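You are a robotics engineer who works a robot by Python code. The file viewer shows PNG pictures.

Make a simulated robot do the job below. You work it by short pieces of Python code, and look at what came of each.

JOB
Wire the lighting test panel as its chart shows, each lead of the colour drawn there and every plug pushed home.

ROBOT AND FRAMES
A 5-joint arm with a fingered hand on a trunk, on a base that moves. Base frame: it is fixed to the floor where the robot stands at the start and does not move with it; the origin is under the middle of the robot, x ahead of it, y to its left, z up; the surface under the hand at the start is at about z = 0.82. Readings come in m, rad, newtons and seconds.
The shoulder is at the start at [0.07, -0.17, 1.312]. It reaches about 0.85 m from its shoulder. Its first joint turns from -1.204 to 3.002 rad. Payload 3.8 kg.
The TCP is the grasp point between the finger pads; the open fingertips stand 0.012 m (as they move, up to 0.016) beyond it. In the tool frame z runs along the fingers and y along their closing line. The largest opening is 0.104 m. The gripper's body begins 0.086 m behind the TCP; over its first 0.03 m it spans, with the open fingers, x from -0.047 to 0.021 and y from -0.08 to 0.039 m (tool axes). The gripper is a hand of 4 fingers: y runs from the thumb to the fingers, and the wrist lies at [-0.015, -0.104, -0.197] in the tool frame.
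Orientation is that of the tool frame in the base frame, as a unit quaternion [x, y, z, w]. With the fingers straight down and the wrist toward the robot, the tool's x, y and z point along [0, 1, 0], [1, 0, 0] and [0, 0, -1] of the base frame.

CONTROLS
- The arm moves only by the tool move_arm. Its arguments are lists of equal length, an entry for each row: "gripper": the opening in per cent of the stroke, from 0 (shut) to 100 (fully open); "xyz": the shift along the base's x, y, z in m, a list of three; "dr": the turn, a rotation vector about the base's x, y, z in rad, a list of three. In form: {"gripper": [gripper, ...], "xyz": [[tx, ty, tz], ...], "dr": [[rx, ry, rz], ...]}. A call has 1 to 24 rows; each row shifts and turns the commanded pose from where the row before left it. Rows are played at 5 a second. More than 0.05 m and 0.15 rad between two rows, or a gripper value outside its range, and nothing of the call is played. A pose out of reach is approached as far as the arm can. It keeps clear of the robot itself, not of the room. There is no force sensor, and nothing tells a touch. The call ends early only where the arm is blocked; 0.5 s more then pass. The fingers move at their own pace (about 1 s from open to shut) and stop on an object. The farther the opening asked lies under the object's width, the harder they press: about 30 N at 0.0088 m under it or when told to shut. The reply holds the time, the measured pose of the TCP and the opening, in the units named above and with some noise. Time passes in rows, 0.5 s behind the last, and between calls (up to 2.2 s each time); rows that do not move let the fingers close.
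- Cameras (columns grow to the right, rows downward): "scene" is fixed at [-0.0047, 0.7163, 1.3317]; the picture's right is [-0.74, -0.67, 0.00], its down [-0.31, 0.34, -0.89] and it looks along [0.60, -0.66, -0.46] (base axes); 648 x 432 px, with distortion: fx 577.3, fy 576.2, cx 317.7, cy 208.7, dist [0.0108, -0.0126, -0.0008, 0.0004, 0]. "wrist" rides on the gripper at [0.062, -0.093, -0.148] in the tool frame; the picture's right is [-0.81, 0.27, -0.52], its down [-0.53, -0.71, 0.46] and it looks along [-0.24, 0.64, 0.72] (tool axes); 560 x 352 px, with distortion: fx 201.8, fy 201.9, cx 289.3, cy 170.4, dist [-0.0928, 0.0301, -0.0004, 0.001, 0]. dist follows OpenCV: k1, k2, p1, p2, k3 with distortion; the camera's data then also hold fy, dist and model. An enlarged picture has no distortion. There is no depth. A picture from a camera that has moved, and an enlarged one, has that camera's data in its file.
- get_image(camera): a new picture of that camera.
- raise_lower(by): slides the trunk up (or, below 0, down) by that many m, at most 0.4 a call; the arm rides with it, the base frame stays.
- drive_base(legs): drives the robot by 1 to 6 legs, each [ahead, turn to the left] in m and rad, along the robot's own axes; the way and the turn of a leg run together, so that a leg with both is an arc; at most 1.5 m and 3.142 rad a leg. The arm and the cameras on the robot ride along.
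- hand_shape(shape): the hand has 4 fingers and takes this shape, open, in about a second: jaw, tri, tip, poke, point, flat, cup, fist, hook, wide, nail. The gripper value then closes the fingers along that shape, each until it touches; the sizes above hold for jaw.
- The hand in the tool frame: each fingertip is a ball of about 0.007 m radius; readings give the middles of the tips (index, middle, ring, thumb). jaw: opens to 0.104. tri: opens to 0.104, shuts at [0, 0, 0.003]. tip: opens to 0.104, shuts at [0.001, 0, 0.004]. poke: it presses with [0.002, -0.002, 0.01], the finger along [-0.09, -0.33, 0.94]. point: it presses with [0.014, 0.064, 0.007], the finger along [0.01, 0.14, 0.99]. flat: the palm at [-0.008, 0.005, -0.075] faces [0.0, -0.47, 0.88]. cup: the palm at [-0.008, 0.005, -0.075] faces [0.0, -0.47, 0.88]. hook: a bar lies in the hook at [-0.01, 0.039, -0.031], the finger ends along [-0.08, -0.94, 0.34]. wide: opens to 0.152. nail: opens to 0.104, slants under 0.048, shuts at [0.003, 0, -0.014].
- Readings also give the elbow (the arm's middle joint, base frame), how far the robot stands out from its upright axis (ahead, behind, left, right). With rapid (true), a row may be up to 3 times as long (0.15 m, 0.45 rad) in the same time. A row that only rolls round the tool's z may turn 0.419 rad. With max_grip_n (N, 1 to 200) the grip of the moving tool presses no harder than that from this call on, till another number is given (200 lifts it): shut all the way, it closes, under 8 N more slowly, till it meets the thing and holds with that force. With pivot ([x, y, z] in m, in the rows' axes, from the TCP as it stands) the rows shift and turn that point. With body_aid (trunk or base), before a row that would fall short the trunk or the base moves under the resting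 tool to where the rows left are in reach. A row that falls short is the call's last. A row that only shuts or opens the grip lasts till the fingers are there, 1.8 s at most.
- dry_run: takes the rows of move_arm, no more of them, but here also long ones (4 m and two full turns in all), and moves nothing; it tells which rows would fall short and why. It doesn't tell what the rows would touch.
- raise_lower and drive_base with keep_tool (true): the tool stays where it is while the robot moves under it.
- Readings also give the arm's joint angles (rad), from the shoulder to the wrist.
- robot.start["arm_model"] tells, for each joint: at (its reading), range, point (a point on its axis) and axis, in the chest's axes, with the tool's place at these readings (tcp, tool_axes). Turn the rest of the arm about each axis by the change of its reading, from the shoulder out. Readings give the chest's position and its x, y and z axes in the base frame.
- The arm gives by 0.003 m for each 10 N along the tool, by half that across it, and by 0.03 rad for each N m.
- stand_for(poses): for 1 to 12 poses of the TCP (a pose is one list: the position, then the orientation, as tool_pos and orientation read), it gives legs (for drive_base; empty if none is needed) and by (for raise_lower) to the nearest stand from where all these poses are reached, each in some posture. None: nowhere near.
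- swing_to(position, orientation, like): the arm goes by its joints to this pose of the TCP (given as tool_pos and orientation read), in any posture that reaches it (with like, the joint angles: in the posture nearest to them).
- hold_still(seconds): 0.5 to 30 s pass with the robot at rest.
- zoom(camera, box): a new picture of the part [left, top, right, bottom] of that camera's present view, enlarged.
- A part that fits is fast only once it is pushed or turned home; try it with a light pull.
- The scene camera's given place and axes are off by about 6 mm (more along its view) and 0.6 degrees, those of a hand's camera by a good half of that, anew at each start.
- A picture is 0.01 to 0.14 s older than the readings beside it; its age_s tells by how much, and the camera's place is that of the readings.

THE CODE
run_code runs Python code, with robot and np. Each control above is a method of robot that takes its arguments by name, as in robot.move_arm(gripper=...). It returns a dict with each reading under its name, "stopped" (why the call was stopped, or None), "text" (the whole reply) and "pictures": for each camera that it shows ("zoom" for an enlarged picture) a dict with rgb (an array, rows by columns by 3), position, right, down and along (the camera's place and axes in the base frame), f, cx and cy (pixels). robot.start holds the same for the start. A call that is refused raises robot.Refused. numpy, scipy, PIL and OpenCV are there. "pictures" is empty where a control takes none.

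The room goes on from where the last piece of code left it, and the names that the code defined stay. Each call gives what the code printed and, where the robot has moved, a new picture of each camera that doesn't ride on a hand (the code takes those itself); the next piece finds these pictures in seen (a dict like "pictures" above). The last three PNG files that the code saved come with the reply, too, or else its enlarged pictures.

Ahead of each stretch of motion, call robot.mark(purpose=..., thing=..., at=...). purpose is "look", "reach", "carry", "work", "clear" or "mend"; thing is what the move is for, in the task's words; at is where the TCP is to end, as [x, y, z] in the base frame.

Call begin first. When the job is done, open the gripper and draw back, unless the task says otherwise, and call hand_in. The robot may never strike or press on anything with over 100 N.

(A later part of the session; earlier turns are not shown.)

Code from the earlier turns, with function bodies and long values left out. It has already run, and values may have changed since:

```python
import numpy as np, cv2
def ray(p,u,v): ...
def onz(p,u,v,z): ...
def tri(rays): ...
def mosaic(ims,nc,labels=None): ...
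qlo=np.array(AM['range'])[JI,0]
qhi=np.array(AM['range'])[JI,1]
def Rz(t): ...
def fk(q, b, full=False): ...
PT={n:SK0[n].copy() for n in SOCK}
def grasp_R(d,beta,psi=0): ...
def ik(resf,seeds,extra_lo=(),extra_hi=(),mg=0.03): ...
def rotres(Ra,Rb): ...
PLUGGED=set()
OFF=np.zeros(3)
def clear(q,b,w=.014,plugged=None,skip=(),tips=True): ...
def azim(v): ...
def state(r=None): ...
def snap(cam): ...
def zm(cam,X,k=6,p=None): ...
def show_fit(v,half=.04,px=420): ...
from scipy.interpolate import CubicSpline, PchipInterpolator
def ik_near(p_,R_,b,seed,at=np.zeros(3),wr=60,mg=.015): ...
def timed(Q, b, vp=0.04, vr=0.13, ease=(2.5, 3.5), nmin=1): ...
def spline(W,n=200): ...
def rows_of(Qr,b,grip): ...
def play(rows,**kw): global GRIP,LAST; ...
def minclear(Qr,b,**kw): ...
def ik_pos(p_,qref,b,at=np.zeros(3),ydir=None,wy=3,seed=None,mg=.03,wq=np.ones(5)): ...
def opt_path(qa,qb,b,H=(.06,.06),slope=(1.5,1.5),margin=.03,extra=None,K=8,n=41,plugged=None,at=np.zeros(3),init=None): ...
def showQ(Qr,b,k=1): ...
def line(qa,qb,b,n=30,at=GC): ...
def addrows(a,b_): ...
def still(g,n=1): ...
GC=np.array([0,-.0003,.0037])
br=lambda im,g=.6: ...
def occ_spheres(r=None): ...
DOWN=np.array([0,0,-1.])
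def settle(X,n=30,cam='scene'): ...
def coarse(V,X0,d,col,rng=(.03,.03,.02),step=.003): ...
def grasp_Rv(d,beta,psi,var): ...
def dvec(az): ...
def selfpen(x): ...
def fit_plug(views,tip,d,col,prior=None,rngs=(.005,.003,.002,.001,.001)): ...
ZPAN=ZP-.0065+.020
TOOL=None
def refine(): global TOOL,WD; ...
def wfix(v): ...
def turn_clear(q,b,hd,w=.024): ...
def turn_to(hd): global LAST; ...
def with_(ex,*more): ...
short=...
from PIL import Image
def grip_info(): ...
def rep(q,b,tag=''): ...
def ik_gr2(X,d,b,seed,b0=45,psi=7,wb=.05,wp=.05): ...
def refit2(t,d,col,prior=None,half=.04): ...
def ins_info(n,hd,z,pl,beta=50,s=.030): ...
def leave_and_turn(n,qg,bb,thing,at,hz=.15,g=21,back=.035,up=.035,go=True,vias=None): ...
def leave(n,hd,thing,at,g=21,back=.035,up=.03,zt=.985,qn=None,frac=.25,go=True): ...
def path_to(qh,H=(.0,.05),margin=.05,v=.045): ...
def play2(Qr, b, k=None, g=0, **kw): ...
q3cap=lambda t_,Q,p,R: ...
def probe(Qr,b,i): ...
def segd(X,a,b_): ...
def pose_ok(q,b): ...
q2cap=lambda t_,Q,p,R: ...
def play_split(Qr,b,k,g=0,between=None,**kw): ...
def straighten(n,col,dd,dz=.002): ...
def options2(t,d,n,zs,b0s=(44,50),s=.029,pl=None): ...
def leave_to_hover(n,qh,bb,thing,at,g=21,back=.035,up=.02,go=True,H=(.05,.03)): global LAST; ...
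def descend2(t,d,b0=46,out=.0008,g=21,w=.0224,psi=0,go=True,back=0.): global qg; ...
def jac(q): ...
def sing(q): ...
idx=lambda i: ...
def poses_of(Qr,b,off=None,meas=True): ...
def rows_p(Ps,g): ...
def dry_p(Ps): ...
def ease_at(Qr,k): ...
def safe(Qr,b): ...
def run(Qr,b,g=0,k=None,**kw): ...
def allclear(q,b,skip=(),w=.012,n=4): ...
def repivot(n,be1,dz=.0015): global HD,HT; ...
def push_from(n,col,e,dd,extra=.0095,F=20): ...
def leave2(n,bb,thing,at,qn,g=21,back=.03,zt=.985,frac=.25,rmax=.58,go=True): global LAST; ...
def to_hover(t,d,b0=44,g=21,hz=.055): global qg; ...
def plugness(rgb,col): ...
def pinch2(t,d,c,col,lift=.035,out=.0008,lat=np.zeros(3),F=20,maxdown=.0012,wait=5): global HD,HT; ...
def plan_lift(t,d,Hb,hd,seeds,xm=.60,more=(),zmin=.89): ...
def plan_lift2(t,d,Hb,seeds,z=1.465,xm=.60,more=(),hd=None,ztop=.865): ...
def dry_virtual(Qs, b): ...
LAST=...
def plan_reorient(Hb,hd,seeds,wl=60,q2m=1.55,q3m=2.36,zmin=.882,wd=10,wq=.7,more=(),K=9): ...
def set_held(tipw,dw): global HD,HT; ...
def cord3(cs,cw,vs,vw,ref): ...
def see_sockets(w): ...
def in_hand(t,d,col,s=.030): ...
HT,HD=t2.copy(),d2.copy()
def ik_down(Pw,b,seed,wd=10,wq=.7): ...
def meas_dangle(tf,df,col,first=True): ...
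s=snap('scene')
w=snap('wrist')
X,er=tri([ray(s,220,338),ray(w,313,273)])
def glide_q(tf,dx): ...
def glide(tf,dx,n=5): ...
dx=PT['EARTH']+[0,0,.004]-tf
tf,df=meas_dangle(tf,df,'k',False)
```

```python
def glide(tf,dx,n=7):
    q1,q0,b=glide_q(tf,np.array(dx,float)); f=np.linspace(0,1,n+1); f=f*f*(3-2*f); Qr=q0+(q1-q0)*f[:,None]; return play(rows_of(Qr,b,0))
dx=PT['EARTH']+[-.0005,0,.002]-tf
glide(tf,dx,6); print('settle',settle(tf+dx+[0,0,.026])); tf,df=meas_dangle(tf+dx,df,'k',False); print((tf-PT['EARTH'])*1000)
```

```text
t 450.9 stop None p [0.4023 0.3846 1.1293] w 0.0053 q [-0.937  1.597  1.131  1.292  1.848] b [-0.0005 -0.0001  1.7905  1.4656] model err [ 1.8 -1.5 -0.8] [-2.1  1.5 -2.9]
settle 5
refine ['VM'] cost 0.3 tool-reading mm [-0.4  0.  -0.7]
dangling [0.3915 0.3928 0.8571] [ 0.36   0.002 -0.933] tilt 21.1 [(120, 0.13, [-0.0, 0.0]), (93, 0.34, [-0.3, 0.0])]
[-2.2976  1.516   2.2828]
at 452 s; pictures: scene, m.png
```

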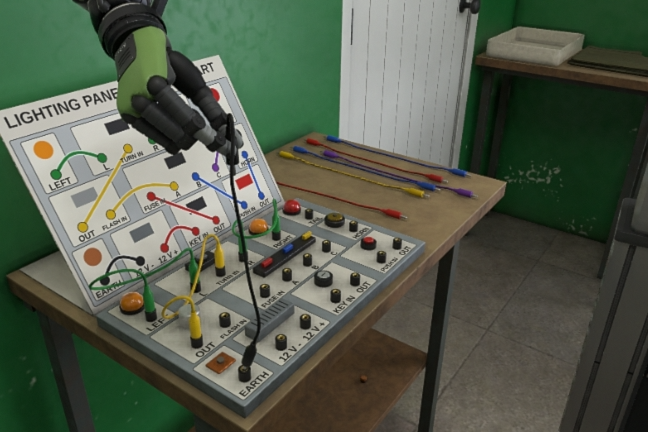

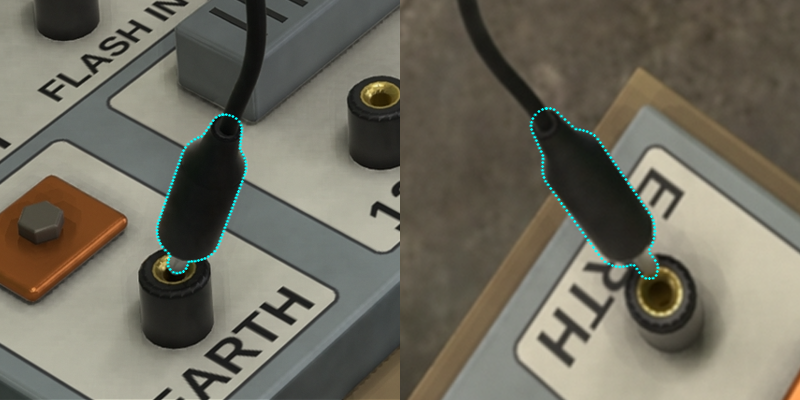

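```python
def glide_path(tf,dxs,ns):
    q0,b=state(); Q=[q0]+[glide_q(tf,np.array(dx,float))[0] for dx in dxs]; k=np.r_[0,np.cumsum(ns)]
    Qr=PchipInterpolator(np.r_[-1,k,k[-1]+1],np.array([Q[0]]+Q+[Q[-1]]))(np.arange(k[-1]+1)); return play(rows_of(Qr,b,0))
tf0=tf.copy()
glide_path(tf,[[.002,-.0013,-.0075],[.030,-.002,-.0095]],[4,5]); print('settle',settle(PT['EARTH']+[0,0,.026]))
tf,df=meas_dangle(PT['EARTH']-[0,0,.003],np.array([.2,0,-.98]),'k',False); print((tf-PT['EARTH'])*1000)
```

```text
t 454.3 stop None p [0.4306 0.3824 1.1194] w 0.0053 q [-0.913  1.518  1.049  1.292  1.887] b [-0.0005 -0.0001  1.7905  1.4656] model err [ 1.3  1.3 -0.4] [1.2 0.5 1.3]
settle 2
refine ['VM', 'FLASH', 'VP'] cost 1.2 tool-reading mm [ 0.  -1.4 -0. ]
dangling [0.3904 0.3903 0.8542] [ 0.368 -0.028 -0.93 ] tilt 21.6 [(122, 0.09, [0.0, -0.0]), (93, 0.24, [0.2, -0.1])]
[-3.3898 -0.9002 -0.6147]
at 454 s; pictures: scene, m.png
```

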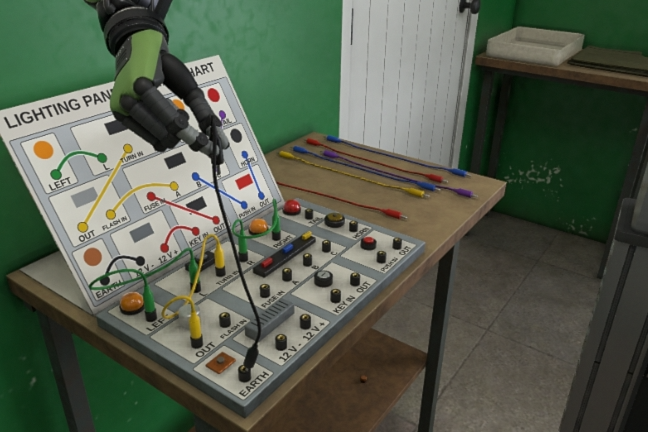

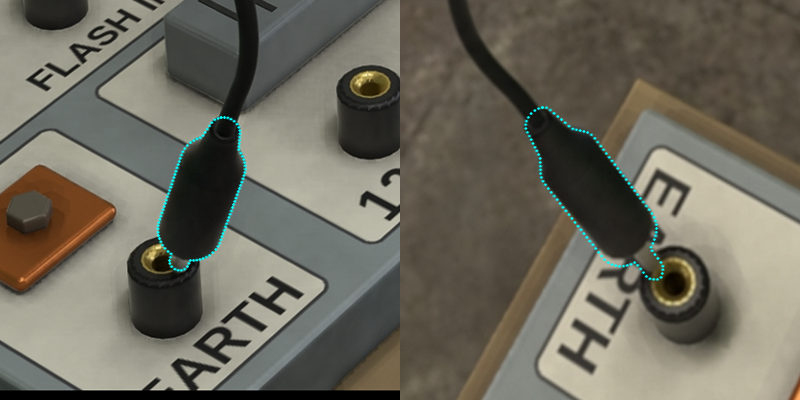

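```python
glide_path(tf,[[.032,.002,-.003]],[5]); print('settle',settle(PT['EARTH']+[0,0,.026]))
tf,df=meas_dangle(PT['EARTH']-[0,0,.003],np.array([.2,0,-.98]),'k',False); print((tf-PT['EARTH'])*1000)
```

```text
t 455.7 stop None p [0.4601 0.3789 1.1156] w 0.0053 q [-0.878  1.456  0.951  1.311  1.93 ] b [-0.0005 -0.      1.7905  1.4656] model err [ 0.6  0.3 -0.8] [1.4 0.1 0.5]
settle 2
refine ['FLASH', 'EARTH', 'VP'] cost 1.8 tool-reading mm [ 1.1 -0.4  0. ]
dangling [0.391  0.39   0.8536] [ 0.204 -0.06  -0.977] tilt 12.2 [(120, 0.09, [0.0, -0.0]), (95, 0.2, [0.2, -0.1])]
[-2.7697 -1.2779 -1.2593]
at 456 s; pictures: scene, m.png
```

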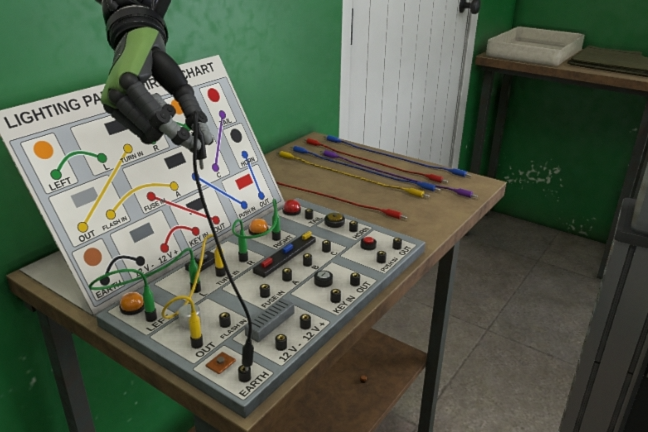

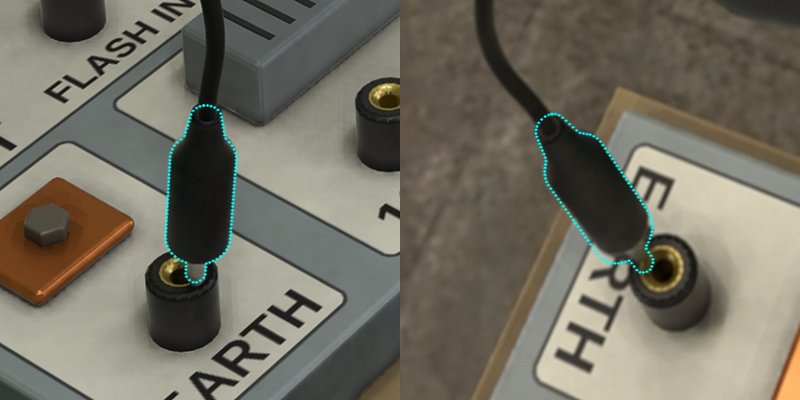

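```python
glide_path(tf,[[.020,.012,-.0005]],[4]); print('settle',settle(PT['EARTH']+[0,0,.026]))
tf,df=meas_dangle(PT['EARTH']-[0,0,.003],np.array([.1,0,-.99]),'k',False); print((tf-PT['EARTH'])*1000)
```

```text
t 456.8 stop None p [0.4784 0.3868 1.114 ] w 0.0053 q [-0.84   1.422  0.89   1.3    1.979] b [-0.0005 -0.0001  1.7905  1.4656] model err [-0.7  2.5 -1.8] [0.8 2.  1.2]
settle 2
refine ['FLASH', 'EARTH'] cost 7.5 tool-reading mm [ 2.1 -1.9  1.9]
dangling [0.4005 0.3966 0.8545] [ 0.299  0.13  -0.946] tilt 19.0 [(39, 0.21, [0.0, -0.0]), (36, 0.18, [0.1, -0.1])]
[ 6.7367  5.3834 -0.3774]
at 457 s; pictures: scene, m.png
```

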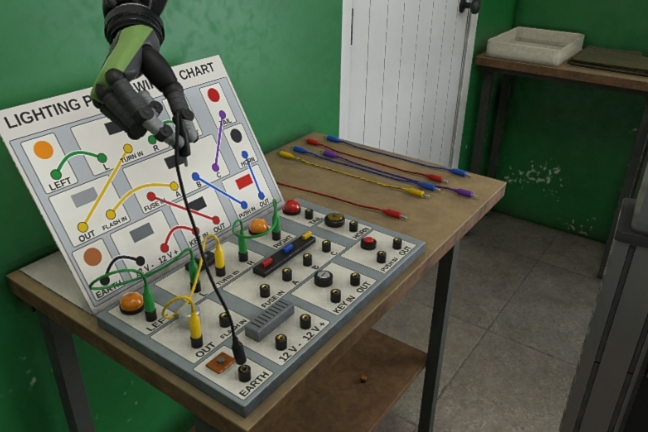

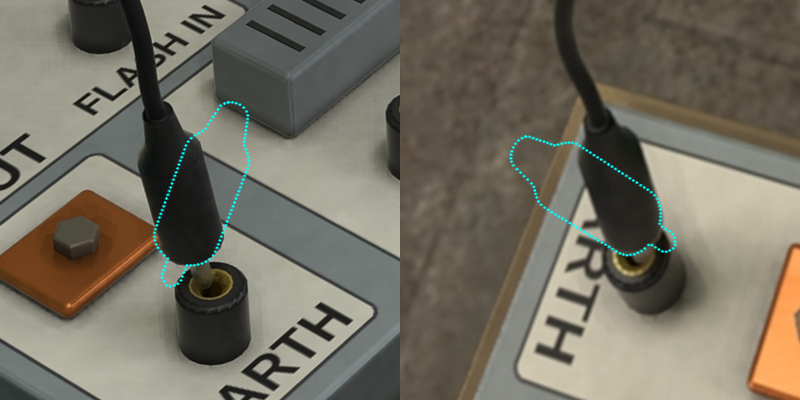

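```python
SKIPS={'EARTH'}
tf,df=meas_dangle(PT['EARTH']+[0.001,.001,-.001],np.array([-.02,-.17,-.98]),'k',False); print((tf-PT['EARTH'])*1000)
```

```text
refine ['FLASH'] cost 1.8 tool-reading mm [ 1.8 -2.3  1.2]
dangling [0.3967 0.3906 0.8526] [ 0.013 -0.175 -0.984] tilt 10.1 [(124, 0.12, [0.0, -0.0]), (115, 0.25, [0.1, -0.1])]
[ 2.904  -0.6375 -2.2544]
at 457 s; pictures: m.png
```

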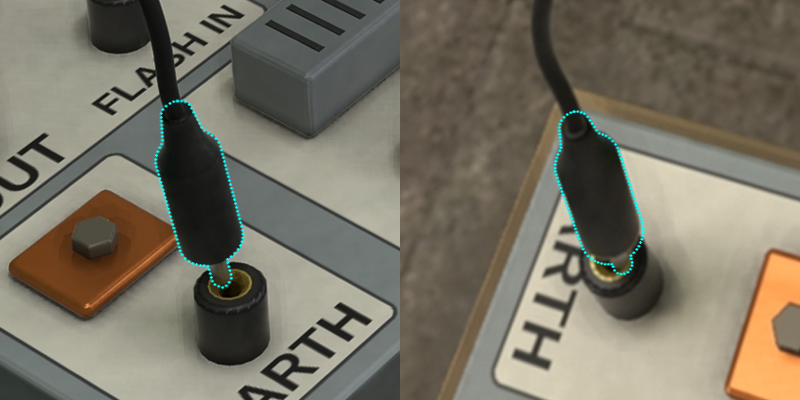

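```python
glide_path(tf,[[-.002,-.015,-.006]],[5]); print('settle',settle(PT['EARTH']+[0,0,.026]))
tf,df=meas_dangle(PT['EARTH']+[0.001,0,-.003],np.array([0.05,-.05,-1.]),'k',False); print((tf-PT['EARTH'])*1000)
```

```text
t 458.1 stop None p [0.4779 0.3722 1.1085] w 0.0053 q [-0.862  1.412  0.899  1.311  1.944] b [-0.0005 -0.0002  1.7905  1.4656] model err [ 1.5  0.1 -0.8] [ 2.7  2.6 -0.9]
settle 2
refine ['FLASH'] cost 0.7 tool-reading mm [-0.1 -0.5  0.1]
dangling [0.3981 0.3919 0.8539] [ 0.237 -0.148 -0.96 ] tilt 16.2 [(123, 0.08, [0.0, -0.0]), (90, 0.28, [0.1, -0.1])]
[ 4.2888  0.6686 -0.9262]
at 458 s; pictures: scene, m.png
```

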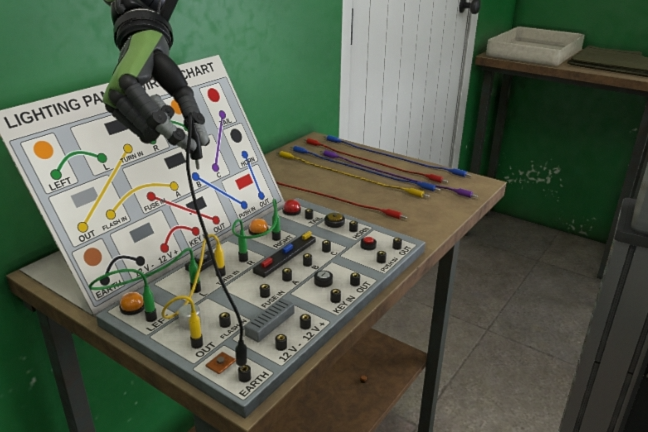

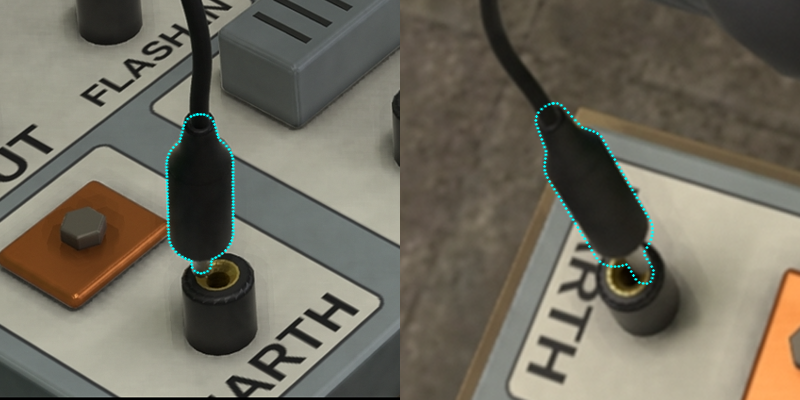

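```python
q0,b=state(); p0,R0_=fk(q0,b); hd=1.42; bb=b.copy(); bb[2]=hd
TT=np.array([.457,.212,ZPAN]); Pend=TT+[.012,-.006,.272+.034]; qT=ik_down(Pend,bb,[-.9,1.6,1.2,1.2,1.9]); rep(qT,bb,'over spot'); pT,_=fk(qT,b); print(pT)
qm=ik_down(np.array([.425,.378,1.122]),b,(q0+qT)/2)
Qr=timed(spline([q0,qm,qT]),b,[.014,.018,.016],.1,(2,3)); showQ(Qr,b,2); print(len(Qr),turn_clear(qT,b,hd))
for be in (48,53): print(ins_info('EARTH',hd,1.465,PLUGGED,be), ins_info('VM',1.85,1.465,PLUGGED|{'EARTH'},be))
robot.mark(purpose='mend',thing='loose black plug to a free spot on the panel',at=[float(x) for x in Pend])
if run(Qr,b,0):
    grip_info(); turn_to(hd); SKIPS=set(); X=np.array(LAST['tool_pos'])+[-.012,.006,-.272]; print('settle',settle(X+[0,0,.026]))
    tf,df=meas_dangle(X,np.array([.33,-.1,-.94]),'k',True)
```

```text
over spot [0.469 0.206 1.146] [-1.03  1.74  1.23  1.39  1.7 ] d [-0.05  0.01 -1.  ] y [-0.47  0.88  0.02] (0.1774, 'chart')
[0.3625 0.362  1.1456]
[[ 0.476  0.372  1.109 -0.862  1.412  0.899  1.311  1.944]
 [ 0.463  0.375  1.113 -0.88   1.445  0.944  1.306  1.924]
 [ 0.432  0.378  1.12  -0.921  1.521  1.04   1.304  1.875]
 [ 0.399  0.374  1.131 -0.97   1.617  1.132  1.332  1.803]
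 [ 0.372  0.366  1.142 -1.017  1.708  1.204  1.375  1.727]
 [ 0.363  0.362  1.146 -1.033  1.74   1.229  1.392  1.7  ]]
11 (0.1774, 'chart', 'arm')
117:18batt 153:12batt
117:14batt 151:8batt
in reach with offset [0, 0, 0] 11
t 460.6 stop None p [0.3634 0.3616 1.1442] w 0.0053 q [-1.037  1.747  1.23   1.393  1.7  ] b [-0.0006 -0.0001  1.7905  1.4656] model err [ 1.7 -0.3 -1.7] [0.  0.7 1.7]
t 460.6 w 0.0053 [1.4 8.6 5. ] [ -0.1 -11.8   3.5] gap 20.5 dOUT 2.1
t 462.5 stop None p [0.4705 0.2046 1.1451] w 0.0052 q [-1.031  1.742  1.23   1.391  1.702] b [-0.0009  0.0005  1.4155  1.4656] model err [ 1.3 -1.  -1.1] [-1.6 -1.2 -2.6]
settle -1
refine ['A', 'KOUT', 'PIN'] cost 1.0 tool-reading mm [-0.  -0.6  0.7]
dangling [0.4502 0.1859 0.874 ] [ 0.093 -0.095 -0.991] tilt 7.7 [(49, 0.09, [0.0, -0.0]), (44, 0.25, [0.2, -0.0])]
at 473 s; pictures: scene, m.png
```

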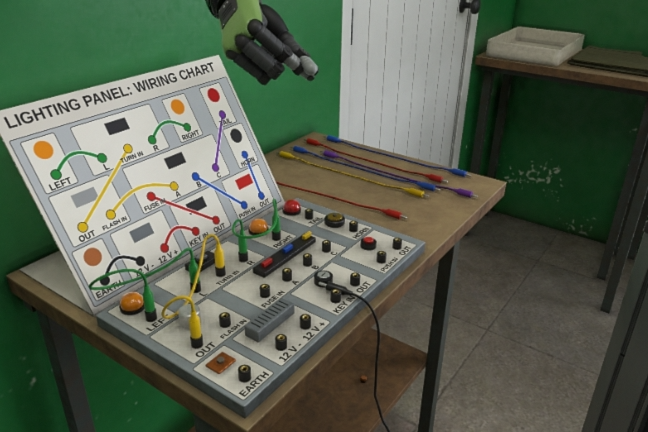

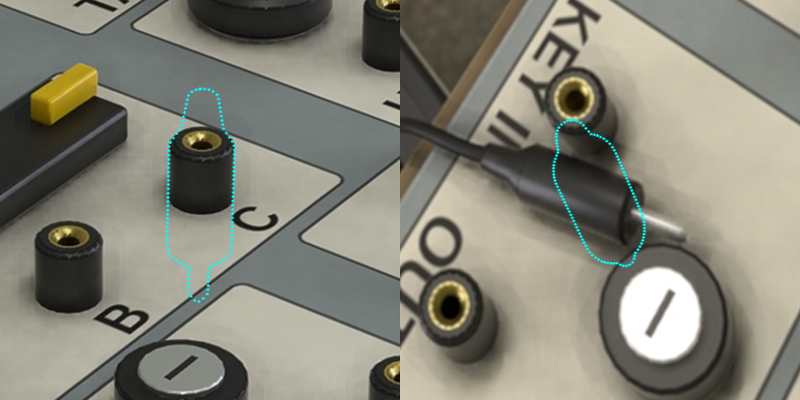

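```python
print(LAST['text'][:400])
v=zm('scene',np.array([.41,.19,.85]),6); w=snap('wrist'); vw=zm('wrist',np.array([.41,.19,.85]),4,w); s=snap('scene')
Image.fromarray(mosaic([br(v['rgb'],.65),br(vw['rgb'],.7),br(w['rgb'],.7),br(s['rgb'],.7)],2)).save('m.png')
```

```text
time_s: 462.5
tool_pos: [0.4705, 0.2046, 1.1451]
orientation: [-0.222, 0.88, -0.09, -0.409]
width: 0.0052
shape: tip
fingertips: [[0.0014, 0.0086, 0.005], [-0.0079, -0.002, -0.0587], [-0.0256, -0.0043, -0.0659], [-0.0023, -0.012, 0.0022]]
joint angles: [-1.031, 1.742, 0.0, 1.23, 0.0, 1.391, 1.702]
elbow: [0.5207, 0.0536, 1.4686]
trunk travel left (down, up): [-0.918, 0.022]
robot x, y, heading: [-
at 475 s; pictures: m.png
```

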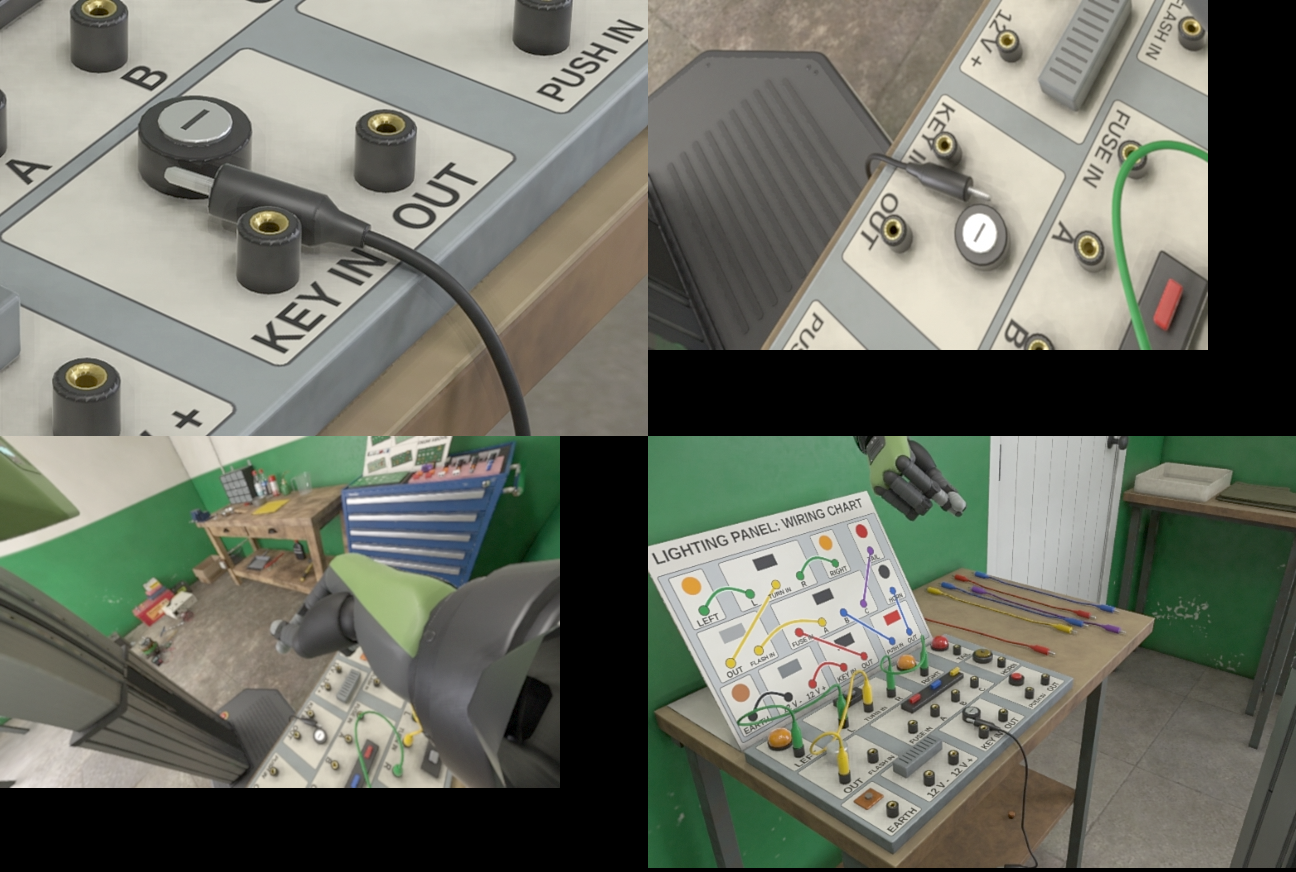

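```python
refine(); 
X0=onz(v,165,176,.847); X1=onz(v,365,235,.847); d=(X0-X1)/np.linalg.norm(X0-X1); t=X0
for i in range(2):
    t,d=refit2(t,d,'k',None,.045); print(t,azim(d),np.degrees(np.arcsin(d[2])))
a_=np.array(Image.open('m.png')); vb=robot.zoom(camera='scene',box=[330,360,438,432])['pictures']['zoom']
Image.fromarray(mosaic([a_,br(vb['rgb'],.6)],2)).save('m.png')
```

```text
refine ['A', 'B', 'PIN'] cost 1.2 tool-reading mm [ 0.1 -0.6  0.8]
refine ['B', 'KOUT', 'PIN'] cost 1.2 tool-reading mm [ 0.  -0.6  0.8]
moved mm [ 0.5 -2.9 -1.6] grip pt [ 0.1 -1.3 -0.8] [ 0.9753  0.2193 -0.0262] [(90, 0.13, [0.0, -0.0]), (57, 0.35, [0.1, -0.0])]
[0.4521 0.1968 0.8454] 12.6714884100463 -1.5019341631007368
refine ['A', 'VP', 'PIN'] cost 1.2 tool-reading mm [ 0.1 -0.6  0.9]
moved mm [ 0.2 -0.5 -0.6] grip pt [ 0.1  0.  -0. ] [ 0.9782  0.2023 -0.0461] [(88, 0.15, [0.0, -0.0]), (55, 0.33, [0.1, -0.0])]
[0.4522 0.1963 0.8448] 11.683937416097667 -2.6431667350909405
at 475 s; pictures: m.png
```

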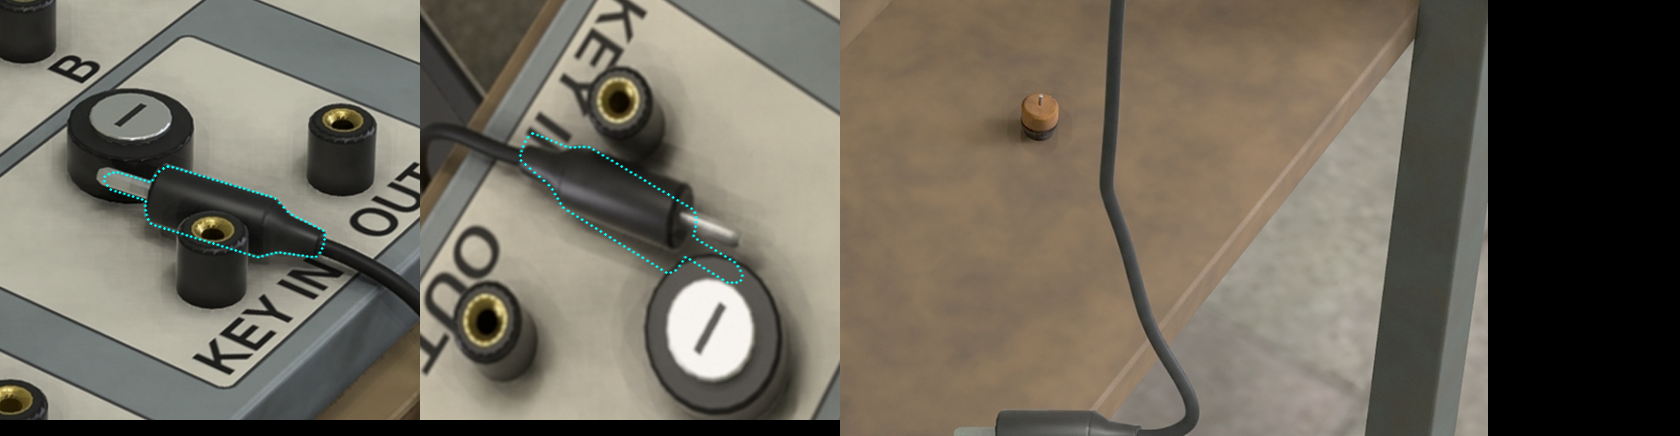

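```python
vwf=wfix(vw); A,e1=tri([ray(v,166,176),ray(vwf,342,197)]); B,e2=tri([ray(v,365,235),ray(vwf,262,166)]); print(A,e1,B,e2,np.linalg.norm(A-B))
d=(A-B)/np.linalg.norm(A-B); t=A
t,d=refit2(t,d,'k',None,.045); print(t,azim(d),np.degrees(np.arcsin(d[2])),'tail',t-d*.052,'grip',t-d*.029)
print(PT['KIN'],PT['KOUT'],OFF)
```

```text
[0.4489 0.2017 0.8494] [np.float64(0.00039390788078817567), np.float64(0.0003939078807882458)] [0.4024 0.1846 0.8459] [np.float64(0.00047242147471478153), np.float64(0.0004724214747148904)] 0.04966102086078769
refine ['A', 'B', 'PIN'] cost 1.2 tool-reading mm [ 0.1 -0.6  0.8]
moved mm [ 1.2 -0.7 -0.1] grip pt [ 1.1 -0.4 -0.4] [0.9392 0.3337 0.0803] [(91, 0.15, [0.0, -0.0]), (65, 0.22, [0.2, -0.0])]
[0.4502 0.201  0.8493] 19.562238136823872 4.60821471812719 tail [0.4013 0.1836 0.8451] grip [0.4229 0.1913 0.847 ]
[0.4141 0.2052 0.8549] [0.4195 0.1554 0.8549] [-0.0022  0.0011  0.0019]
at 475 s; pictures: m.png
```

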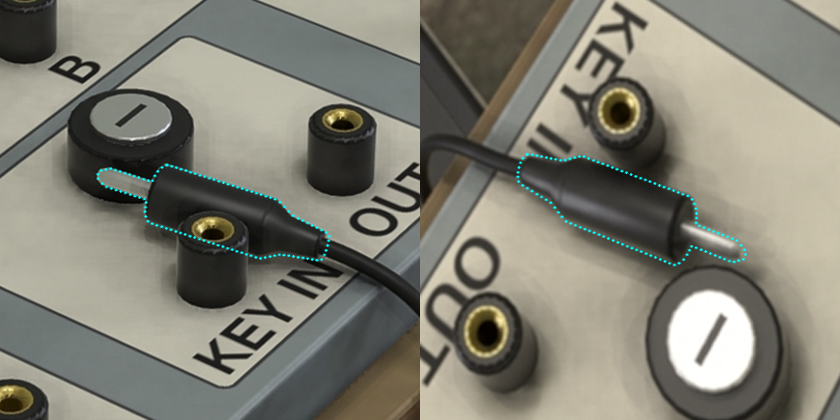

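```python
tK,dK=t.copy(),d.copy(); q0,b=state(); rng=np.random.default_rng(0)
def scan(t,d,s,be,var,z,n=14):
    out=[]
    X=t-d*s+[0,0,.0012]
    def f(x):
        p,R=fk(x[:5],(b[0],b[1],x[5],z)); return np.r_[(p+R@GC-X)*1000,rotres(R,grasp_Rv(d,np.radians(be),x[6],var))*200,x[6]/.1]
    for i in range(n):
        sd=np.r_[rng.uniform(qlo+.1,qhi-.1),rng.uniform(-.5,2),0]; sd[0]=rng.uniform(-1,1.2); sd[1]=rng.uniform(-.2,1.8)
        o=ik(f,[sd],[-1.2,-.4],[2.4,.4],mg=.05)
        if o.cost<6 and selfpen(o.x[:5])<.01 and not any(np.abs(o.x-u).max()<.1 for u in out): out.append(o.x)
    return out
for var in (1,-1):
    for be in (35,50,70,90,110,130):
        for z in (1.45,1.3):
            for x in scan(tK,dK,.029,be,var,z,8):
                bb=np.array([b[0],b[1],x[5],z]); print(var,be,z,x.round(2),[c[:2] for c in allclear(x[:5],bb,[],.02,3)])
```

```text
1 35 1.45 [-0.44  0.19  1.46  0.14 -1.04  1.05 -0.  ] [(-0.0113, 'KIN'), (-0.0064, 'KOUT'), (0.0003, 'panel')]
1 35 1.3 [-0.58  0.3   2.1  -0.35 -0.96  1.    0.  ] [(-0.0113, 'KIN'), (-0.0064, 'KOUT'), (0.0003, 'panel')]
1 50 1.45 [-0.54  0.36  1.61 -0.12 -0.65  1.19  0.  ] [(-0.0115, 'KIN'), (-0.0042, 'KOUT'), (0.0004, 'panel')]
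1 50 1.3 [-0.65  0.6   2.19 -0.56 -0.45  1.12  0.  ] [(-0.0115, 'KIN'), (-0.0042, 'KOUT'), (0.0004, 'panel')]
1 70 1.45 [-0.76  0.67  1.66 -0.15  0.06  1.47  0.  ] [(-0.0118, 'KIN'), (-0.0006, 'KOUT'), (0.0006, 'panel')]
1 70 1.3 [-0.87  1.16  2.19 -0.5   0.39  1.25  0.  ] [(-0.0118, 'KIN'), (-0.0006, 'KOUT'), (0.0006, 'panel')]
1 90 1.45 [-0.98  0.86  1.49  0.16  0.64  1.7   0.  ] [(-0.012, 'KIN'), (0.0009, 'panel'), (0.0029, 'KOUT')]
1 90 1.3 [-1.    1.56  2.04 -0.15  0.97  1.26  0.  ] [(-0.012, 'KIN'), (0.0009, 'panel'), (0.0029, 'KOUT')]
1 110 1.45 [-1.04  0.73  0.99  0.78  0.99  2.05  0.  ] [(-0.0121, 'KIN'), (0.001, 'panel'), (0.0043, 'key')]
1 110 1.3 [-1.07  1.65  1.78  0.33  1.29  1.32  0.  ] [(-0.0121, 'KIN'), (0.001, 'panel'), (0.0043, 'key')]
1 130 1.3 [-1.1   1.38  1.39  0.93  1.39  1.55  0.09] [(-0.0119, 'KIN'), (-0.0006, 'panel'), (-0.0004, 'key')]
-1 35 1.45 [-0.7   0.34  1.2  -1.67 -2.26  2.4  -0.09] [(-0.0118, 'KIN'), (-0.0012, 'KOUT'), (-0.0004, 'panel')]
-1 35 1.3 [-1.05  0.61  2.08 -1.96 -2.08  2.13  0.2 ] [(-0.0111, 'KIN'), (-0.0078, 'KOUT'), (-0.0023, 'panel')]
-1 50 1.45 [-0.72  0.44  1.5  -1.66 -2.52  2.13  0.  ] [(-0.0125, 'KIN'), (-0.0014, 'KOUT'), (0.0008, 'panel')]
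-1 50 1.3 [-0.83  0.7   2.22 -1.96 -2.55  1.78  0.23] [(-0.0104, 'KIN'), (-0.0062, 'KOUT'), (-0.0022, 'panel')]
-1 90 1.45 [-0.13  0.38  1.49 -1.89  2.63  1.42  0.  ] [(-0.0121, 'KIN'), (0.001, 'panel'), (0.0053, 'KOUT')]
-1 110 1.45 [ 0.17  0.28  1.2  -1.96  2.21  1.21  0.06] [(-0.0119, 'KIN'), (-0.0002, 'panel'), (0.0032, 'key')]
-1 130 1.45 [ 0.52  0.27  0.53 -1.9   1.96  1.19  0.  ] [(-0.0116, 'KIN'), (-0.0005, 'key'), (0.0005, 'panel')]
at 475 s; pictures: none, as the robot has not moved
```

```python
q0,b=state(); sd=np.array([-.7,.6,1.66,-.15,-.1])
for s in (.045,.047,.049):
    q=ik_gr2(tK-dK*s+[0,0,.0015],dK,b,sd,60,0,wb=1,wp=.02); print(s,[[c[:2] for c in allclear(q,b,[],w_,4)] for w_ in (.007,.014)])
for az in (0,20,40,60,80):
    G=np.array([.450,.230,.8475]); q=ik_gr2(G,dvec(az),b,sd,45,0,wb=1,wp=.02); print('  az',az,[c[:2] for c in allclear(q,b,[],.021,4)])
```

```text
grasp 0.01 [-0.698  0.541  1.622 -0.146 -0.148] [66.1 -0. ]
0.045 [[(-0.0006, 'KIN'), (-0.0004, 'panel'), (0.0022, 'KOUT'), (0.0198, 'table')], [(-0.0016, 'KIN'), (-0.0005, 'KOUT'), (-0.0004, 'panel'), (0.0198, 'table')]]
grasp 0.01 [-0.7    0.537  1.625 -0.147 -0.15 ] [66.2 -0. ]
0.047 [[(-0.0006, 'panel'), (0.0013, 'KIN'), (0.003, 'KOUT'), (0.0197, 'table')], [(-0.0006, 'panel'), (0.0003, 'KOUT'), (0.0004, 'KIN'), (0.0197, 'table')]]
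grasp 0.01 [-0.702  0.534  1.628 -0.149 -0.152] [66.3 -0. ]
0.049 [[(-0.0008, 'panel'), (0.0031, 'KIN'), (0.0039, 'KOUT'), (0.0195, 'table')], [(-0.0008, 'panel'), (0.0014, 'KOUT'), (0.0024, 'KIN'), (0.0195, 'table')]]
grasp 0.08 [-0.528  0.564  1.577 -0.391  0.17 ] [68.1 -0. ]
  az 0 [(-0.0, 'panel'), (0.0051, 'key'), (0.0052, 'batt'), (0.0088, 'key2')]
grasp 0.02 [-0.565  0.555  1.513 -0.133 -0.206] [56. -0.]
  az 20 [(-0.0002, 'panel'), (0.0018, 'key'), (0.0054, 'key2'), (0.0098, 'batt')]
grasp 0.01 [-0.556  0.512  1.288  0.35  -0.656] [36.7 -0. ]
  az 40 [(-0.0018, 'key'), (-0.0006, 'key2'), (-0.0003, 'panel'), (0.0129, 'KIN')]
grasp 223.16 [-0.504  0.453  1.118  0.573 -1.118] [ 22.9 -10.1]
  az 60 [(-0.008, 'POUT'), (-0.0037, 'panel'), (-0.0016, 'key'), (-0.0009, 'key2')]
grasp 960.54 [-0.567  0.46   1.42  -0.023 -1.568] [ 37.7 -34.4]
  az 80 [(-0.0149, 'panel'), (-0.0064, 'KIN'), (0.0054, 'table'), (0.0126, 'key')]
at 475 s; pictures: none, as the robot has not moved
```

```python
q0,b=state(); best=[]
for gx in np.arange(.440,.458,.003):
    for gy in np.arange(.229,.244,.003):
        def f(x):
            p,R=fk(x[:5],b); return np.r_[(p+R@GC-[gx,gy,.8475])*3000,rotres(R,grasp_R(dvec(30),x[5],0))*100]
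        o=ik(f,[np.r_[-.56,.53,1.4,.1,-.4,.8]],[.4],[1.3]); c=allclear(o.x[:5],b,['panel'],.021,3); best.append((c[0][0],round(gx,3),round(gy,3),round(np.degrees(o.x[5])),[x[:2] for x in c]))
for x in sorted(best)[::-1][:4]: print(x)
GS=.048; t,d=tK,dK; qg=ik_gr2(t-d*GS+[0,0,.002],d,b,sd,60,0,wb=1,wp=.02); pg,Rg=fk(qg,b); qh=ik_pos(pg+[0,0,.045],qg,b,ydir=Rg[:,1],wy=4,mg=.05)
Q=opt_path(q0,qh,b,H=(0,.03),slope=(1,1.2),margin=.05,extra=with_(short,lambda t,Q,p,R:selfpen(Q)*60)); Qr=timed(Q,b,.045,.145,(2,3)); mc=minclear(Qr,b,w=.016); showQ(Qr,b,3); print(len(Qr),mc)
robot.mark(purpose='mend',thing='fallen black lead: neck of its plug between KEY IN and OUT',at=[float(x) for x in pg])
if mc[2][0]>.012 and run(Qr,b,14):
    t2,d2=refit2(t,d,'k',None,.045); print(t2,azim(d2))
```

```text
(0.0079, np.float64(0.44), np.float64(0.238), 48, [(0.0079, 'batt'), (0.0082, 'VP'), (0.0086, 'key')])
(0.0074, np.float64(0.443), np.float64(0.238), 48, [(0.0074, 'batt'), (0.0075, 'key'), (0.0094, 'VP')])
(0.0067, np.float64(0.44), np.float64(0.235), 48, [(0.0067, 'key'), (0.0099, 'key2'), (0.0109, 'KIN')])
(0.0066, np.float64(0.446), np.float64(0.238), 48, [(0.0066, 'key'), (0.0074, 'batt'), (0.0098, 'key2')])
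grasp 0.01 [-0.702  0.537  1.629 -0.149 -0.15 ] [66.2 -0. ]
[[ 0.463  0.205  1.123 -1.016  1.682  1.281  1.291  1.574]
 [ 0.445  0.205  1.05  -0.985  1.471  1.44   0.952  1.161]
 [ 0.428  0.201  0.981 -0.953  1.204  1.611  0.534  0.719]
 [ 0.412  0.192  0.921 -0.876  0.867  1.764  0.033  0.261]
 [ 0.403  0.185  0.896 -0.806  0.691  1.813 -0.242  0.027]]
15 (14, 15, (0.0308, 'KIN', [0.001, 0.014, 0.004]))
in reach with offset [0, 0, 0] 15
t 478.0 stop None p [0.4025 0.1844 0.8962] w 0.0128 q [-0.81   0.688  1.822 -0.25   0.019] b [-0.0008 -0.0003  1.416   1.4656] model err [ 1.6  1.  -0.2] [ 1.5 -0.2  0.7]
refine ['KIN', 'KOUT', 'B', 'PIN'] cost 2.0 tool-reading mm [ 0.2 -1.5 -0.4]
moved mm [ 0.8 -0.8 -1.2] grip pt [ 0.9 -0.9 -1.1] [0.938  0.338  0.0771] [(86, 0.14, [-0.0, -0.0]), (45, 0.09, [-0.0, -0.0])]
[0.451  0.2002 0.8481] 19.815749875261037
at 478 s; pictures: scene, m.png
```

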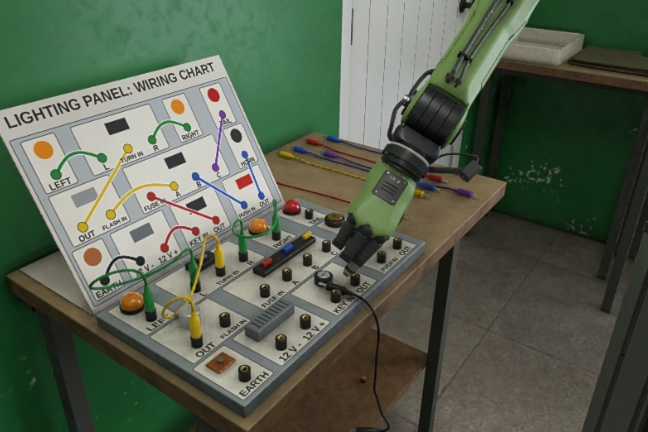

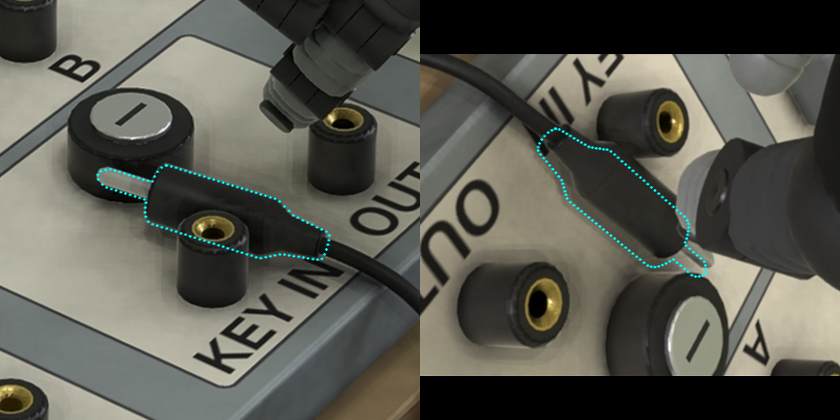

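```python
t=(t2+tK)/2; d=d2; GS=.048
c=descend2(t,d,66,out=.002,g=14,w=.0128,psi=0)
```

```text
grasp 0.0 [-0.7    0.535  1.628 -0.147 -0.156] [65.9  0. ]
every row is in reach [(0.0092, 'KIN'), (0.0016, 'KIN'), (0.0016, 'KIN'), (0.0014, 'KOUT')]
t 479.5 stop None p [0.4026 0.1844 0.8531] w 0.0134 q [-0.703  0.538  1.637 -0.155 -0.15 ] b [-0.001  -0.0007  1.4159  1.465 ] model err [ 0.3 -0.6  1.4] [ 1.4 -0.5  1. ]
refine ['KOUT', 'B'] cost 2.5 tool-reading mm [ 1.1  0.2 -1.2]
plug - GC: along -0.4 y -0.6 out 3.6 dir in tool [-0.914  0.004  0.405] w 0.0134 [[0.0013, 0.0132, 0.0038], [-0.001, -0.0153, 0.003]]
at 479 s; pictures: scene, m.png
```

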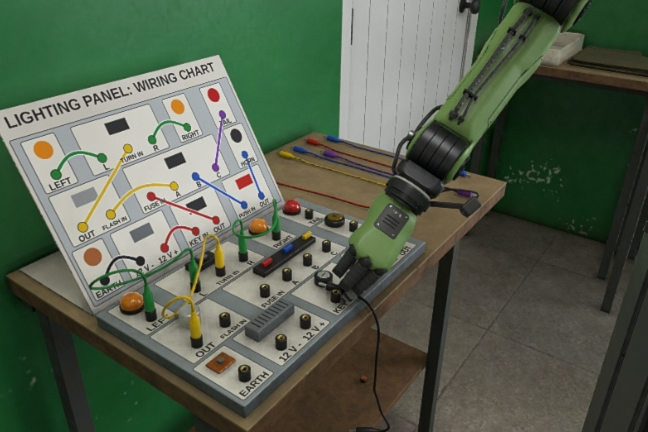

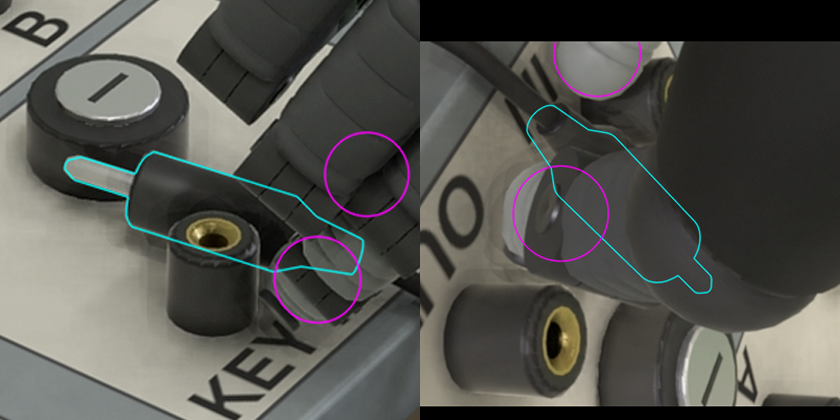

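```python
q0,b=state(); p0,R0_=fk(q0,b); q1=ik_near(p0+[0,0,-.002]+R0_[:,1]*-.0003,R0_,b,q0)
play(addrows(rows_of(np.array([q0,q1]),b,14),still(0,5)),max_grip_n=14); grip_info()
ft=np.array(LAST['fingertips']); gap=np.linalg.norm(ft[0]-ft[3])
if gap>.012:
    q0,b=state(); p0,R0_=fk(q0,b); q1=ik_pos(p0+[0.002,0.002,.021],q0,b,ydir=R0_[:,1],wy=8)
    play(rows_of(timed(line(q0,q1,b),b,.007,.08,(1.5,1.5)),b,0)); grip_info()
refine(); X=np.array([.425,.19,.86]); v=zm('scene',X,6); vw=wfix(zm('wrist',X,4)); Image.fromarray(mosaic([br(v['rgb'],.6),br(vw['rgb'],.6)],2)).save('m.png')
```

```text
t 480.7 stop None p [0.4011 0.1869 0.8516] w 0.0002 q [-0.698  0.532  1.632 -0.148 -0.159] b [-0.0019 -0.0016  1.4161  1.4659] model err [ 0.7  0.7 -0.4] [ 2.2 -1.1 -3.1]
t 480.7 w 0.0002 [2.3 4.1 4.1] [-1.3 -9.1  3.7] gap 13.7 dOUT 2.7
t 483.2 stop None p [0.4048 0.1854 0.8691] w 0.0002 q [-0.744  0.599  1.709 -0.192 -0.077] b [0.0007 0.0004 1.416  1.4653] model err [-1.9 -0.3 -0.8] [ 1.3 -0.4 -0.5]
t 483.2 w 0.0002 [3.1 5.2 4.2] [-0.8 -6.7  4. ] gap 12.5 dOUT 2.8
refine ['KOUT', 'B', 'PIN'] cost 1.0 tool-reading mm [ 1.9 -0.5  0.3]
at 484 s; pictures: scene, m.png
```

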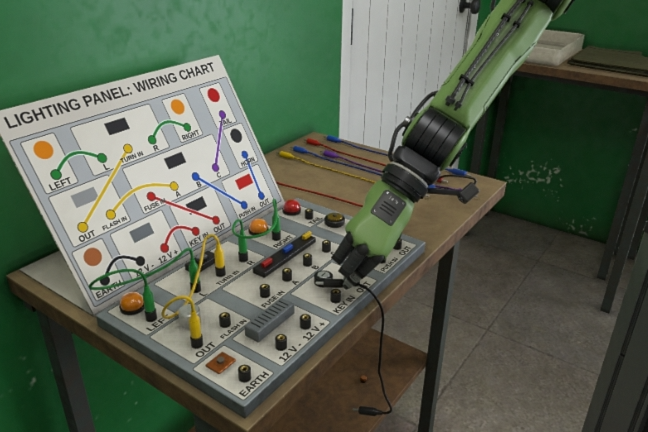

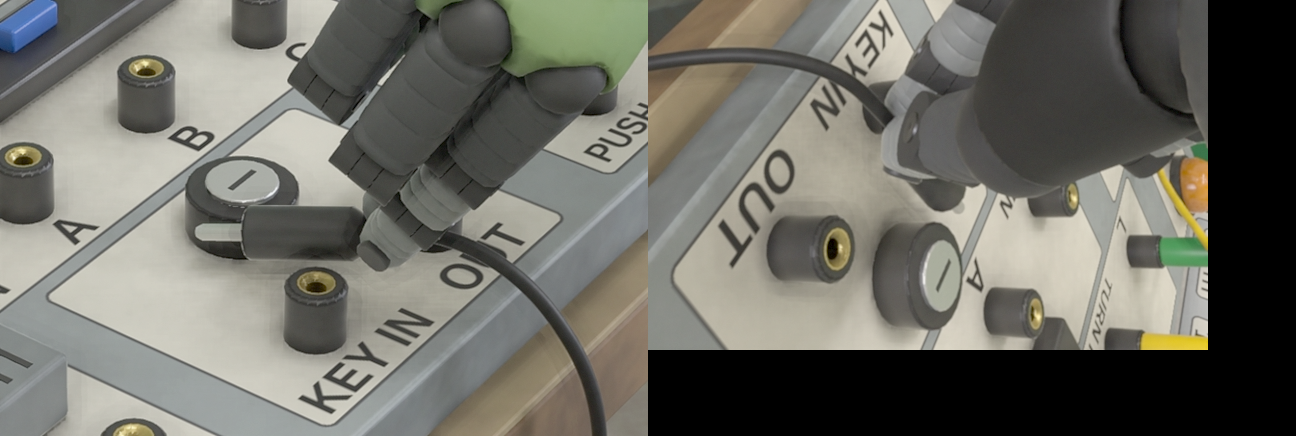

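```python
q0,b=state(); best=[]
def pose_at(X,az,el=0):
    dd=dvec(az)*np.cos(el)+[0,0,np.sin(el)]
    def f(x):
        p,R=fk(x[:5],b); return np.r_[(p+R@GC-X)*3000,rotres(R,grasp_R(dd,x[5],0))*100]
    return ik(f,[np.r_[-.56,.53,1.4,.1,-.4,.8]],[.4],[1.3]).x
for az in (22,26,30,34):
  for gx in np.arange(.440,.462,.004):
    for gy in np.arange(.230,.246,.004):
        G=np.array([gx,gy,.8475]); x=pose_at(G,az); c=allclear(x[:5],b,['panel'],.021,2); x2=pose_at(G-dvec(az)*.019+[0,0,.002],az); c2=allclear(x2[:5],b,['panel'],.014,2)
        best.append((min(c[0][0],c2[0][0]),az,round(gx,3),round(gy,3),round(np.degrees(x[5])),[u[:2] for u in c],[u[:2] for u in c2]))
for az in (22,26,30,34):
    for x in sorted([u for u in best if u[1]==az])[::-1][:2]: print(x)
A,e1=tri([ray(v,197,235),ray(vw,315,211)]); print('tip',A,e1,'neck',TOOL[0]+TOOL[1]@GC)
```

```text
(0.0046, 22, np.float64(0.46), np.float64(0.234), 54, [(0.0046, 'key'), (0.0068, 'batt')], [(0.0056, 'key'), (0.0091, 'key2')])
(0.0046, 22, np.float64(0.452), np.float64(0.234), 54, [(0.0046, 'key'), (0.0065, 'batt')], [(0.005, 'KIN'), (0.0098, 'key')])
(0.0046, 26, np.float64(0.452), np.float64(0.238), 51, [(0.0046, 'batt'), (0.0065, 'key')], [(0.0063, 'KIN'), (0.0105, 'key')])
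(0.0043, 26, np.float64(0.46), np.float64(0.238), 50, [(0.0043, 'batt'), (0.0064, 'key')], [(0.0066, 'key'), (0.0101, 'key2')])
(0.0055, 30, np.float64(0.452), np.float64(0.238), 47, [(0.0055, 'key'), (0.0066, 'batt')], [(0.0074, 'KIN'), (0.0084, 'key')])
(0.0054, 30, np.float64(0.456), np.float64(0.238), 47, [(0.0054, 'key'), (0.0059, 'batt')], [(0.0064, 'key'), (0.0098, 'key2')])
(0.0049, 34, np.float64(0.448), np.float64(0.238), 44, [(0.0049, 'key'), (0.0082, 'key2')], [(0.005, 'KIN'), (0.0086, 'key')])
(0.0044, 34, np.float64(0.452), np.float64(0.238), 43, [(0.0044, 'key'), (0.0076, 'key2')], [(0.0063, 'key'), (0.0085, 'KIN')])
tip [0.4514 0.2059 0.8516] [np.float64(0.0008800261426412955), np.float64(0.0008800261426413699)] neck [0.4084 0.1852 0.8662]
at 484 s; pictures: none, as the robot has not moved
```

```python
q0,b=state(); p0,R0_=fk(q0,b); corr=TOOL[0]-p0; corr[2]=0; N=np.array([.4357,.2282,.8478])-corr*.6
q1=pose_at(N,27)[:5]; qv=pose_at(N+[-.003,-.004,.019],26)[:5]
Qr=timed(spline([q0,qv,q1]),b,[.012,.012,.006],.08,(1.5,2)); print(len(Qr),[clear(q,b,.007,skip=['panel'])[:2] for q in Qr])
robot.mark(purpose='mend',thing='black plug set down on a free spot for a proper grip',at=[float(x) for x in fk(q1,b)[0]])
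if run(Qr,b,0):
    grip_info(); refine(); t,d=refit2(N+corr*.6+dvec(31)*.048-[0,0,.001],dvec(31),'k',None,.045); print(t,azim(d),np.degrees(np.arcsin(d[2])),'neck',t-d*.048,TOOL[0]+TOOL[1]@GC)
```

```text
10 [(0.0057, 'KIN'), (0.0051, 'KIN'), (0.0067, 'KIN'), (0.0088, 'KIN'), (0.0111, 'KIN'), (0.0131, 'KIN'), (0.0114, 'KIN'), (0.008, 'KIN'), (0.0058, 'KIN'), (0.0048, 'KIN')]
in reach with offset [0, 0, 0] 10
t 486.0 stop None p [0.4323 0.2279 0.8552] w 0.0002 q [-0.586  0.529  1.515 -0.045 -0.36 ] b [-0.0044 -0.0035  1.4153  1.4658] model err [2.8 0.4 1.3] [ 1.  -2.5  0.3]
t 486.0 w 0.0002 [2.  0.7 3. ] [-3.2 -3.8  3.2] gap 6.9 dOUT 3.3
refine ['KIN', 'KOUT', 'B'] cost 2.7 tool-reading mm [ 0.8 -0.1 -0.4]
refine ['KIN', 'KOUT'] cost 1.3 tool-reading mm [ 0.7 -0.  -0.3]
moved mm [ 1.8 -1.1  1.3] grip pt [ 1.5 -0.5  0.4] [0.8678 0.4959 0.0307] [(46, 0.04, [-0.0, -0.0]), (3, 0.2, [-0.0, -0.0])]
[0.4787 0.2519 0.8481] 29.74471448659856 1.758548946000589 neck [0.437  0.2281 0.8466] [0.4352 0.2286 0.8521]
at 486 s; pictures: scene, m.png
```

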